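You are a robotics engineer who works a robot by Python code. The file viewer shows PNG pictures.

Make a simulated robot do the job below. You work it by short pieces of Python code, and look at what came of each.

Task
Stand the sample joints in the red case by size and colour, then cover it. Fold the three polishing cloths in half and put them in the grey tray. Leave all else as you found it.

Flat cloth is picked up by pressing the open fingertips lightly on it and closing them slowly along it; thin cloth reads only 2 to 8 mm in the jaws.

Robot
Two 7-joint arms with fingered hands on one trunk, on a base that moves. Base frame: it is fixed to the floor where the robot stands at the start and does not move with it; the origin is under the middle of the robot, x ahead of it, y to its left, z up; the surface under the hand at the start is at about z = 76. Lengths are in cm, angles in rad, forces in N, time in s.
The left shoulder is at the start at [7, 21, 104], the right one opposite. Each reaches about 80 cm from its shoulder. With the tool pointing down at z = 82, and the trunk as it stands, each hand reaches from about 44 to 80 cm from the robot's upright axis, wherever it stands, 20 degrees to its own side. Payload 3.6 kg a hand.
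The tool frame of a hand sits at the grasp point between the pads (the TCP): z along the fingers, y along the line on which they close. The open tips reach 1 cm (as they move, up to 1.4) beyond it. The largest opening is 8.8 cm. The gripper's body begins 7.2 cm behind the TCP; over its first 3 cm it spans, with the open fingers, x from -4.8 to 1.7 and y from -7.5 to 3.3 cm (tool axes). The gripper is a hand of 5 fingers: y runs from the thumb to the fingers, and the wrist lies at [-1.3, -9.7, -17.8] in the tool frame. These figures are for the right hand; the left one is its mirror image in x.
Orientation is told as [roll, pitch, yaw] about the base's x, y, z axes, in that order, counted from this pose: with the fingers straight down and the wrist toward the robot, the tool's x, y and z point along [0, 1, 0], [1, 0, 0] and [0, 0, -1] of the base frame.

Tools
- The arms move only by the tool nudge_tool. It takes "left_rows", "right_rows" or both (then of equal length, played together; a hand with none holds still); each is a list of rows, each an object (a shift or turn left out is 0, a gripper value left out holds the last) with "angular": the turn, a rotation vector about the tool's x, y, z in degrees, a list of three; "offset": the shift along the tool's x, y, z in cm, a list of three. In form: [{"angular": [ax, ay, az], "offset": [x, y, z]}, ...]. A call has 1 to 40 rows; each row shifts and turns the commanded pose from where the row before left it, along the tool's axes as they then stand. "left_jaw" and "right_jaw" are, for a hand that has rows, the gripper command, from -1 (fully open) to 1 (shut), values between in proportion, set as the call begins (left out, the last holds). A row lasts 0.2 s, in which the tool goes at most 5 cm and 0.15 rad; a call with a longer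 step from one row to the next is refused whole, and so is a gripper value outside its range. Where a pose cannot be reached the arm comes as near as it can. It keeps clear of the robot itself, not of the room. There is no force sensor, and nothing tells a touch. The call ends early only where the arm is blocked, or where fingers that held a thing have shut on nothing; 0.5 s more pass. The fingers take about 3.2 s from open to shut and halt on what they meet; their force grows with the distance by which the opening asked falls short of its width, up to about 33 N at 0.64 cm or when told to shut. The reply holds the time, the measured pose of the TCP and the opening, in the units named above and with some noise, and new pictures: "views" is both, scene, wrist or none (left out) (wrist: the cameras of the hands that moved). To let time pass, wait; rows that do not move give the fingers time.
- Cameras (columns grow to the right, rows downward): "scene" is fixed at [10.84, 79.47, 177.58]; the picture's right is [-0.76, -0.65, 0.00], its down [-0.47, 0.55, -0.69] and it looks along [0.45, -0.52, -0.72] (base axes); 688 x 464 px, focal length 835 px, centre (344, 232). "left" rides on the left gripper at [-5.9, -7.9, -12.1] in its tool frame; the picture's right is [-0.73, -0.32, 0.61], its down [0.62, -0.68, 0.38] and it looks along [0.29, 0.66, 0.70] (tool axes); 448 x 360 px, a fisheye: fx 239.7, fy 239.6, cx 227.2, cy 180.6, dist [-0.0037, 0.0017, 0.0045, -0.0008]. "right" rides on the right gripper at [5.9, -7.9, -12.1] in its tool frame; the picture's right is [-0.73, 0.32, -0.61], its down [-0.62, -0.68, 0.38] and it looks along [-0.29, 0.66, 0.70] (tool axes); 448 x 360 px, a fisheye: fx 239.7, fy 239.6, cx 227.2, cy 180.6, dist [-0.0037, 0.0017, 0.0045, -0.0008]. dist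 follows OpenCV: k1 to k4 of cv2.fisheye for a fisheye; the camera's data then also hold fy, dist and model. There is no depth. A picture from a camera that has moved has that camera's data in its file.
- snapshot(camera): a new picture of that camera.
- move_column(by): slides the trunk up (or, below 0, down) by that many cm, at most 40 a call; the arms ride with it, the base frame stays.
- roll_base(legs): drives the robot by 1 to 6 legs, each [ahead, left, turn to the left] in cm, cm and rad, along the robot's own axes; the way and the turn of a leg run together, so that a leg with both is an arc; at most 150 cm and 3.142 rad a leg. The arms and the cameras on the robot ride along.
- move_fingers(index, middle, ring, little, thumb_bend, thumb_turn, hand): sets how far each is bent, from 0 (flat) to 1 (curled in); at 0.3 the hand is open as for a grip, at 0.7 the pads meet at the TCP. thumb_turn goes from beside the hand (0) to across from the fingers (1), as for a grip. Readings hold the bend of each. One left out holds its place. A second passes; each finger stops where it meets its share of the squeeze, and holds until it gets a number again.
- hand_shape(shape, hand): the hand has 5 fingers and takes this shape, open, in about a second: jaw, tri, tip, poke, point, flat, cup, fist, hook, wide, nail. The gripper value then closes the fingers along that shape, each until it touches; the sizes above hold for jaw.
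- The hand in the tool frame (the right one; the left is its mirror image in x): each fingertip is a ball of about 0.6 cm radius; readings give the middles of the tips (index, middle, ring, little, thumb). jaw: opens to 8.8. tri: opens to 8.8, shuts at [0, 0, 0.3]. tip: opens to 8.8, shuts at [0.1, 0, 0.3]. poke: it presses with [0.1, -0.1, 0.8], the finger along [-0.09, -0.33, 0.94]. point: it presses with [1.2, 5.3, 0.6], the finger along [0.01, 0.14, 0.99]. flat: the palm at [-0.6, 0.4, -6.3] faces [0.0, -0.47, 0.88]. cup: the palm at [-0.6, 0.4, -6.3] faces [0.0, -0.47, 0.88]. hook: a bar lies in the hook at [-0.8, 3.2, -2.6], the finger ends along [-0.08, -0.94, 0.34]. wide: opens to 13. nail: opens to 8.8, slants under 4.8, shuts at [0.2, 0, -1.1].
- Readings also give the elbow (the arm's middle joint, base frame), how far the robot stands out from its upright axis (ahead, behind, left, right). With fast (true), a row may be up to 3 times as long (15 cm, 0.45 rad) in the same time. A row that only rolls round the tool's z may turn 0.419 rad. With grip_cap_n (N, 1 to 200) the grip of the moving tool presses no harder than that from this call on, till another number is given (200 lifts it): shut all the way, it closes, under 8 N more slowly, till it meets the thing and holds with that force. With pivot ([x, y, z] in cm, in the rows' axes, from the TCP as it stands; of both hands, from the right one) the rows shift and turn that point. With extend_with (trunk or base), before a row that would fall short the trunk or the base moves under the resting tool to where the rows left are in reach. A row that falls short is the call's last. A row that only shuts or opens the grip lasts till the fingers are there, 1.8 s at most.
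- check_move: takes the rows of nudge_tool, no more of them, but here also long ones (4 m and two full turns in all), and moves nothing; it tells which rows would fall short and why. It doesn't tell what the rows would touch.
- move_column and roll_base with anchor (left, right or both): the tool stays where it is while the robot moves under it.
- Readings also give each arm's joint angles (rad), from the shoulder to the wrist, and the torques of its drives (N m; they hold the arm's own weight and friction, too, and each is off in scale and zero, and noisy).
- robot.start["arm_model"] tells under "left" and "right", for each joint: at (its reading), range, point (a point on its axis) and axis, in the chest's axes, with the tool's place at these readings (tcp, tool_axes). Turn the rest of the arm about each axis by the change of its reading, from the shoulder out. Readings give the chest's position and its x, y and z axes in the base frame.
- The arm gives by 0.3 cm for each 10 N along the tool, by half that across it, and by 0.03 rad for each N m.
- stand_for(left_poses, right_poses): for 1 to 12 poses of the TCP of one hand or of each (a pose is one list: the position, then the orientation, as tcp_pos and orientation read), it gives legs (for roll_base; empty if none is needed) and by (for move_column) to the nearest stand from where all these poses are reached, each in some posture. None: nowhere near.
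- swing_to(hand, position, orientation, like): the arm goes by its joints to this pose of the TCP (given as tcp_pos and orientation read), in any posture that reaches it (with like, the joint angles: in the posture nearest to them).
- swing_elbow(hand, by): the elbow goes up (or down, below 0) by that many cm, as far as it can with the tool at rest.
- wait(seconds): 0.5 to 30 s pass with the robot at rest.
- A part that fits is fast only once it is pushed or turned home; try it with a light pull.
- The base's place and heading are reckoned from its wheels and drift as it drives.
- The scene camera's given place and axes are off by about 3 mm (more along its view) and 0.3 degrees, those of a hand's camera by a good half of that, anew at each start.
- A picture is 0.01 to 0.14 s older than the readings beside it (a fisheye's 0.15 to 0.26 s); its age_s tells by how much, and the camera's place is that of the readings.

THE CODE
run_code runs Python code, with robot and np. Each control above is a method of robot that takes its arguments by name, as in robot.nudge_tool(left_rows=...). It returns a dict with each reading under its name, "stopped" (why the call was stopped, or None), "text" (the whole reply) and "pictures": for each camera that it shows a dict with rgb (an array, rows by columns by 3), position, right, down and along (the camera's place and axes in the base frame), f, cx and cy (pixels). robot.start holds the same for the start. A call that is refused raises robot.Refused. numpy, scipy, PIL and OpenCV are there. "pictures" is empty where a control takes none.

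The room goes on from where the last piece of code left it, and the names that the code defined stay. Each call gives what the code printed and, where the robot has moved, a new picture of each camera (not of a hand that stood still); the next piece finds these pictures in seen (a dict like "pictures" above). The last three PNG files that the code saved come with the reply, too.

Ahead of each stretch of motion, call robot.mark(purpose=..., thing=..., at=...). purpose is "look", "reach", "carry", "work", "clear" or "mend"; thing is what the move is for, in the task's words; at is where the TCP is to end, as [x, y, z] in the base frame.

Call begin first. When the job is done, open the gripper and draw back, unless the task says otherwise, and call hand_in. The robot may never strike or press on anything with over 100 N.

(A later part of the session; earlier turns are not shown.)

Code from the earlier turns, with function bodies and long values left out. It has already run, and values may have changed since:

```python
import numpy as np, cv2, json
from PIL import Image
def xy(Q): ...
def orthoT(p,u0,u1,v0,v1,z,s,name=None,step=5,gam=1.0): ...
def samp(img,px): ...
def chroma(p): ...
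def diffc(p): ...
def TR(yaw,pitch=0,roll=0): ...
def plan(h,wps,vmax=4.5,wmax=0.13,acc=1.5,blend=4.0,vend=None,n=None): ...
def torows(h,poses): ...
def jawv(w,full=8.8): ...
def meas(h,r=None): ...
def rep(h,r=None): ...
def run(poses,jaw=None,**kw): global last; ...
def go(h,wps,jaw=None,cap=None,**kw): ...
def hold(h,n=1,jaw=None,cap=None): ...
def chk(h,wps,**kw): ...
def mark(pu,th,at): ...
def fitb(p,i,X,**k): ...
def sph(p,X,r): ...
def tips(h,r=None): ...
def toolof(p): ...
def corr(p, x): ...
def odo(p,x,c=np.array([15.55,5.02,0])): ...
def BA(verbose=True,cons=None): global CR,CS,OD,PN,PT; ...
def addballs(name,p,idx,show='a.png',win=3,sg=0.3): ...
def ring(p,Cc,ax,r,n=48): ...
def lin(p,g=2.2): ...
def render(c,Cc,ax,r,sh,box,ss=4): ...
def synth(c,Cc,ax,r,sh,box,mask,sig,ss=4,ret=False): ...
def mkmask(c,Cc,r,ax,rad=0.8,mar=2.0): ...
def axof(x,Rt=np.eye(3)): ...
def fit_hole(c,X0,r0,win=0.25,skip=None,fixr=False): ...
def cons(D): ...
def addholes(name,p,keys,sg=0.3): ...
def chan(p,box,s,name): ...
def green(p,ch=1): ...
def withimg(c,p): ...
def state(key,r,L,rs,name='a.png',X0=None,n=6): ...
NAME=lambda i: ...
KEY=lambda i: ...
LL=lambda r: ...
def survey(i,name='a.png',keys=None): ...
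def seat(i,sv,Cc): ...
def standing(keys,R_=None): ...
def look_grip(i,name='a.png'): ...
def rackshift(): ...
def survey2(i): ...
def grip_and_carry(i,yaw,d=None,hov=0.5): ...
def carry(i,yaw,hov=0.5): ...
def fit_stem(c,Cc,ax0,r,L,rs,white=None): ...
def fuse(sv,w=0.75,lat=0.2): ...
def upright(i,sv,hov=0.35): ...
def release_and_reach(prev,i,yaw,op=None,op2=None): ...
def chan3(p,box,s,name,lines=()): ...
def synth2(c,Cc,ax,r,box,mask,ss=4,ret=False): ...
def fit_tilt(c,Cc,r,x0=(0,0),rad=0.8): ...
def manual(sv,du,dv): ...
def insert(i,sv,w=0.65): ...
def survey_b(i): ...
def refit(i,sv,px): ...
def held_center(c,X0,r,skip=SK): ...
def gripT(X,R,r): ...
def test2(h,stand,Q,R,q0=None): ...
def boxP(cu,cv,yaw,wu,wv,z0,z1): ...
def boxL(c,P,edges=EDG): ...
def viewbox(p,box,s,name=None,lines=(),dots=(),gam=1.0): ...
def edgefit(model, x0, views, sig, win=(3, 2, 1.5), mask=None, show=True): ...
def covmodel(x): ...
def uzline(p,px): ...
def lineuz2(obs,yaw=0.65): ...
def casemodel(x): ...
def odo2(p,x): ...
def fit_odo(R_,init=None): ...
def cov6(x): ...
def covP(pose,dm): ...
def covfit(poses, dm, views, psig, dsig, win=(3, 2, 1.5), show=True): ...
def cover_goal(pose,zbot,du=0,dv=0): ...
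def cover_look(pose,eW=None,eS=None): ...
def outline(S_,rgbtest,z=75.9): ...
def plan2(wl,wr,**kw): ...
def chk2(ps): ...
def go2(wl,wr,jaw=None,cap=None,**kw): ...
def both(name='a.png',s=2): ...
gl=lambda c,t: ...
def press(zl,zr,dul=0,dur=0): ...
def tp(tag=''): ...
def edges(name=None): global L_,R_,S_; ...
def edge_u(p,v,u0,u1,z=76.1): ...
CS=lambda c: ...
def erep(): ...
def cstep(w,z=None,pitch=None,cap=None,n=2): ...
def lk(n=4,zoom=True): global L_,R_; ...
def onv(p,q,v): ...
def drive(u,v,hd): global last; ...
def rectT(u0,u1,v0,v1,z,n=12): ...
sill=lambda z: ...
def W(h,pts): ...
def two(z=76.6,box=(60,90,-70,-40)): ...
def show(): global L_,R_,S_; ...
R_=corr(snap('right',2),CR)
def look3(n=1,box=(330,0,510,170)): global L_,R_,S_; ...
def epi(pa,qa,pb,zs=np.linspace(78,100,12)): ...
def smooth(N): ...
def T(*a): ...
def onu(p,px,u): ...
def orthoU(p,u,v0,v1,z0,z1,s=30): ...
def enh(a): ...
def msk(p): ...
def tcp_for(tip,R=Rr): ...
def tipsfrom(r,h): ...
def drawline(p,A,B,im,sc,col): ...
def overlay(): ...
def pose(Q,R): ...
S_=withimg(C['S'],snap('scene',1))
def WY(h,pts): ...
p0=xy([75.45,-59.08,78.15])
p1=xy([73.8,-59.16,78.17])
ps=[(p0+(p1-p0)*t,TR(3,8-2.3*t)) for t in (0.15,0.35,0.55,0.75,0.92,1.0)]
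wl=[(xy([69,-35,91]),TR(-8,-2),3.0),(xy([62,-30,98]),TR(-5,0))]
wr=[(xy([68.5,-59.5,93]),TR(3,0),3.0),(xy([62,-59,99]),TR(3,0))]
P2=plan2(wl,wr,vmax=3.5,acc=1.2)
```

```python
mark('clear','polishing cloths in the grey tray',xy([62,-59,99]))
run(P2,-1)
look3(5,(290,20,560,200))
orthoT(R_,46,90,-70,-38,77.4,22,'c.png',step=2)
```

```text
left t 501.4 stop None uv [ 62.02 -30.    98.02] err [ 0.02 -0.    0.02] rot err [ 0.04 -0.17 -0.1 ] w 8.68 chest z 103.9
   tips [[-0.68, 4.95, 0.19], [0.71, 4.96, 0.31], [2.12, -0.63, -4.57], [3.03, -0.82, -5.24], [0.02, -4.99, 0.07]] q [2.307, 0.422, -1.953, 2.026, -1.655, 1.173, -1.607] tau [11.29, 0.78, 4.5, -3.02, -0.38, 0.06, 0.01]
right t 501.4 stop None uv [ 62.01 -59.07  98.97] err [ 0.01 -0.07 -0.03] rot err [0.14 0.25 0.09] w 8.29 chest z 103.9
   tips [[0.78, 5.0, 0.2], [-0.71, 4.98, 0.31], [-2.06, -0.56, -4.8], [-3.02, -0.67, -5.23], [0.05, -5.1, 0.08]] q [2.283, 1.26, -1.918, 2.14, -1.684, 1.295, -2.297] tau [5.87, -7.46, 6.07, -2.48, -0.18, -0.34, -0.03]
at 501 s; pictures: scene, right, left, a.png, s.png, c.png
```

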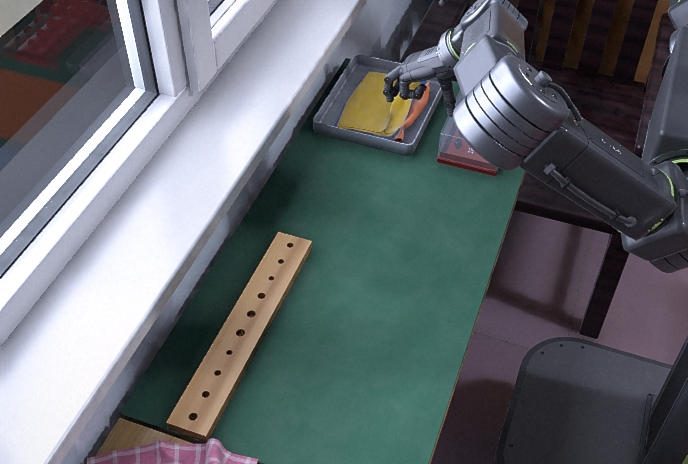

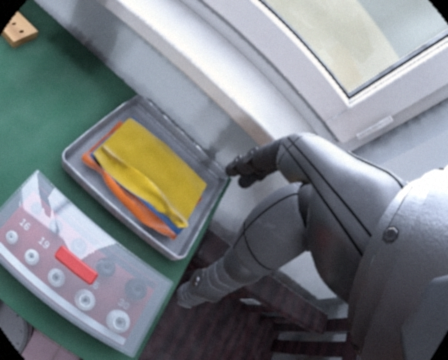

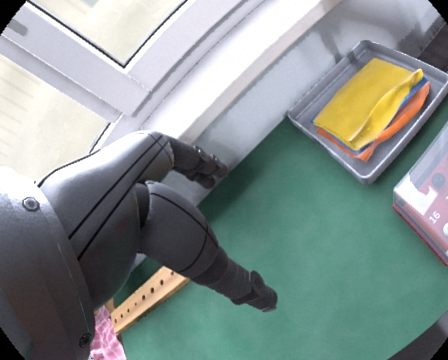

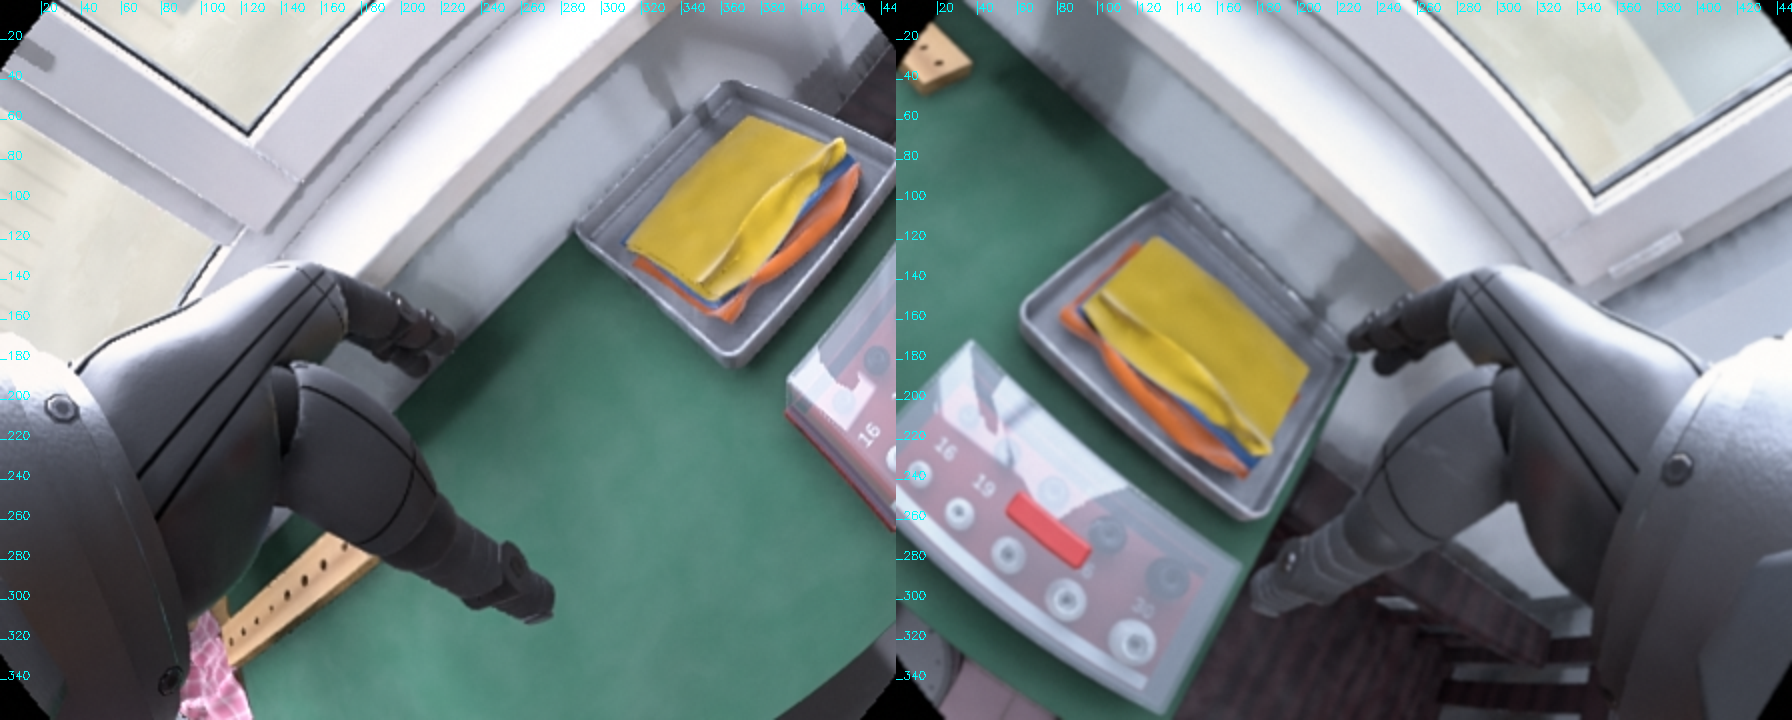

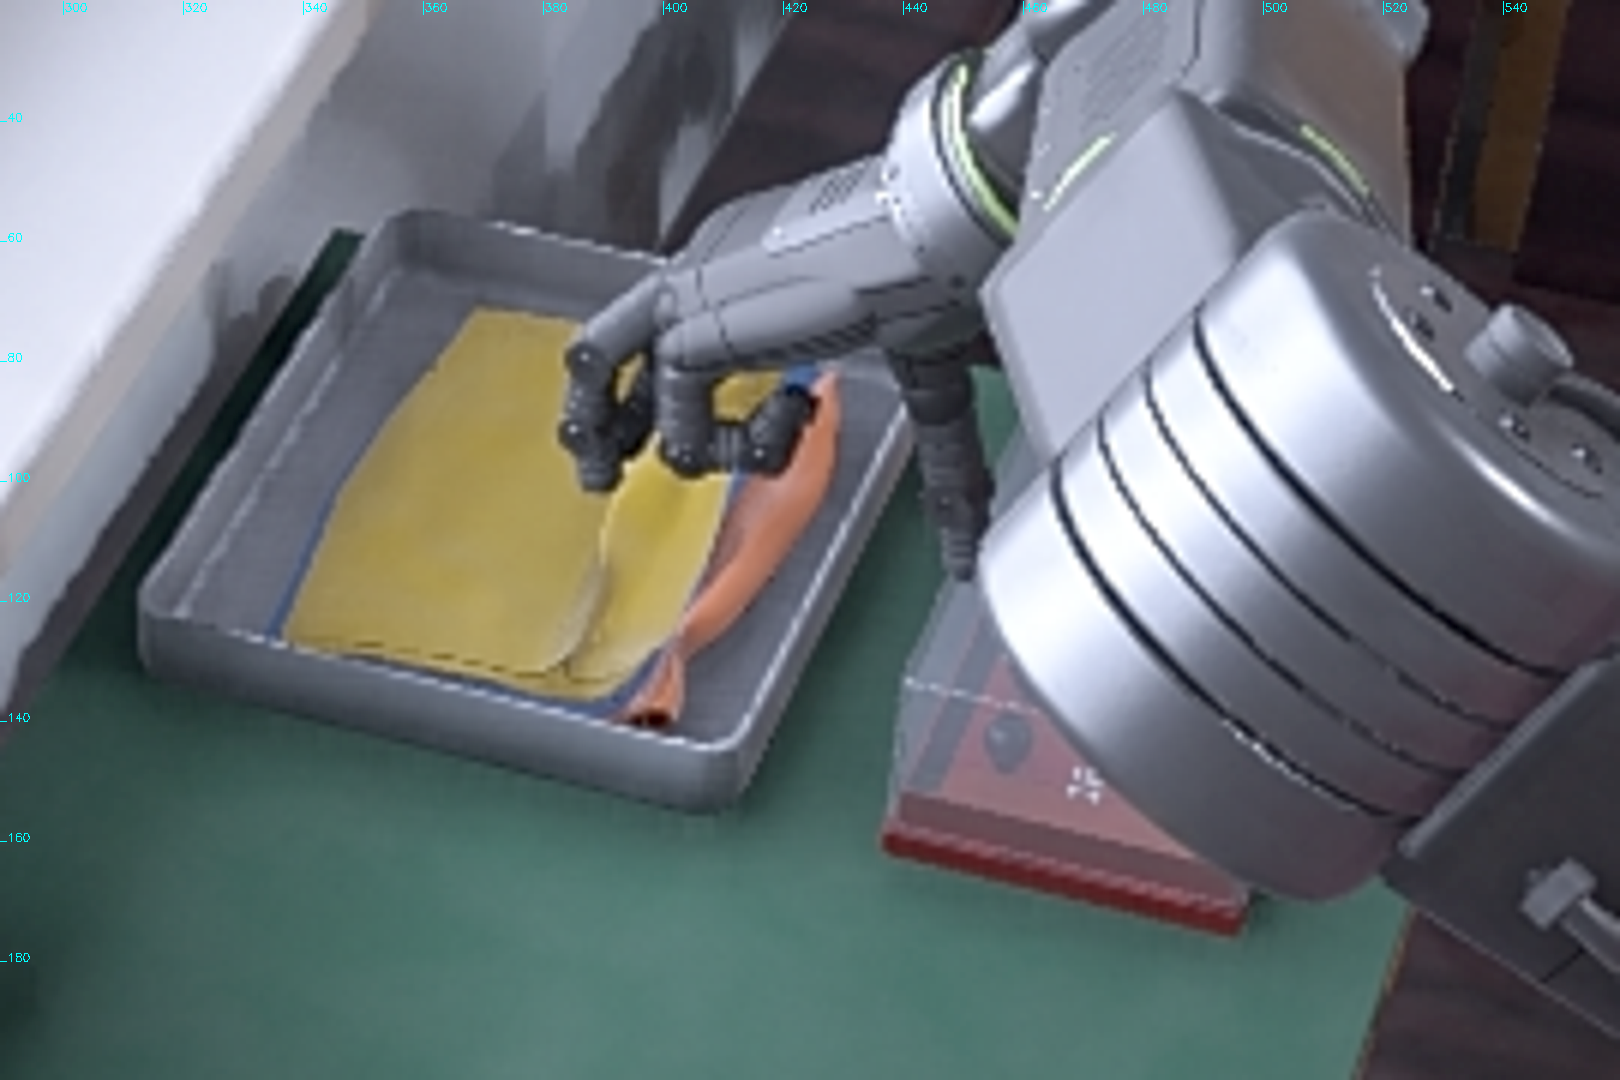

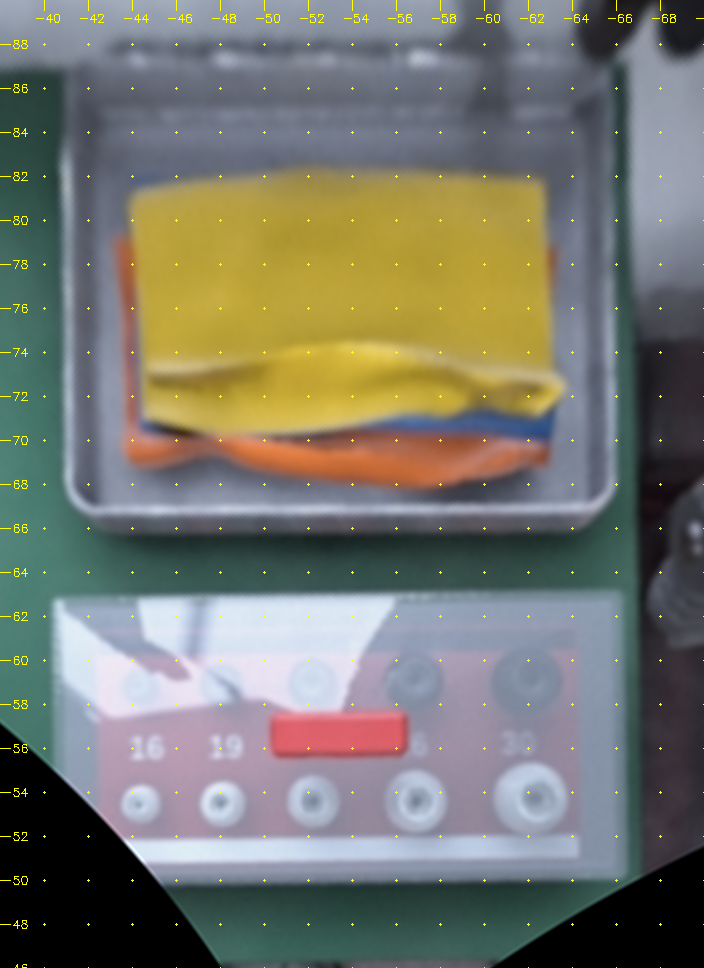

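```python
s0=robot.start['pictures']['scene']['rgb']; s1=S_['rgb']
Image.fromarray(np.hstack([np.asarray(s0).astype(np.uint8),np.clip(s1,0,255).astype(np.uint8)])).save('cmp.png')
```

```text
at 501 s; pictures: cmp.png
```

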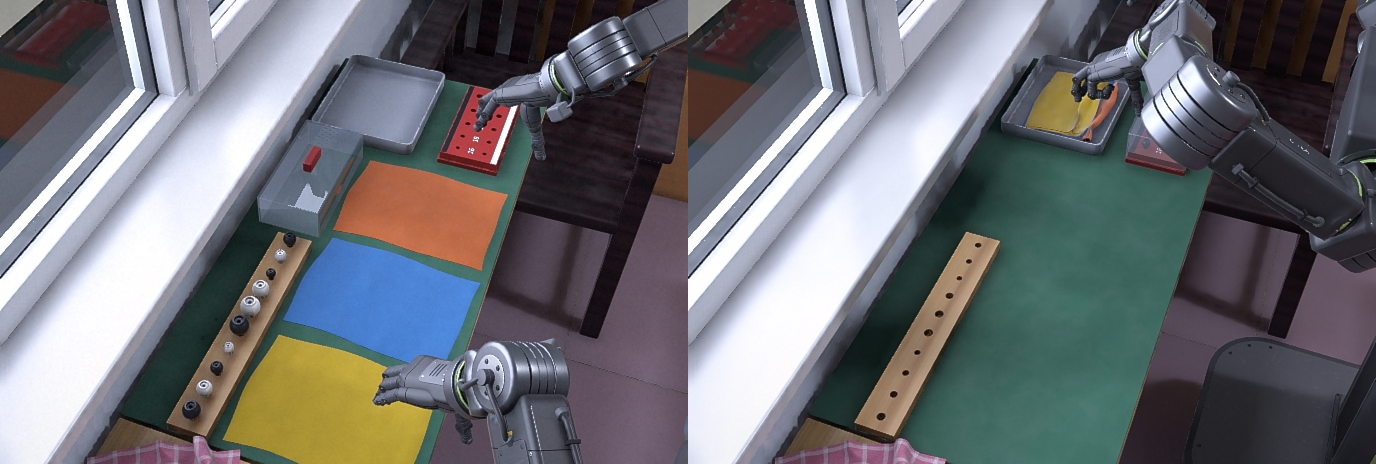

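Request:
hand_in()

```text
Handed in.
```

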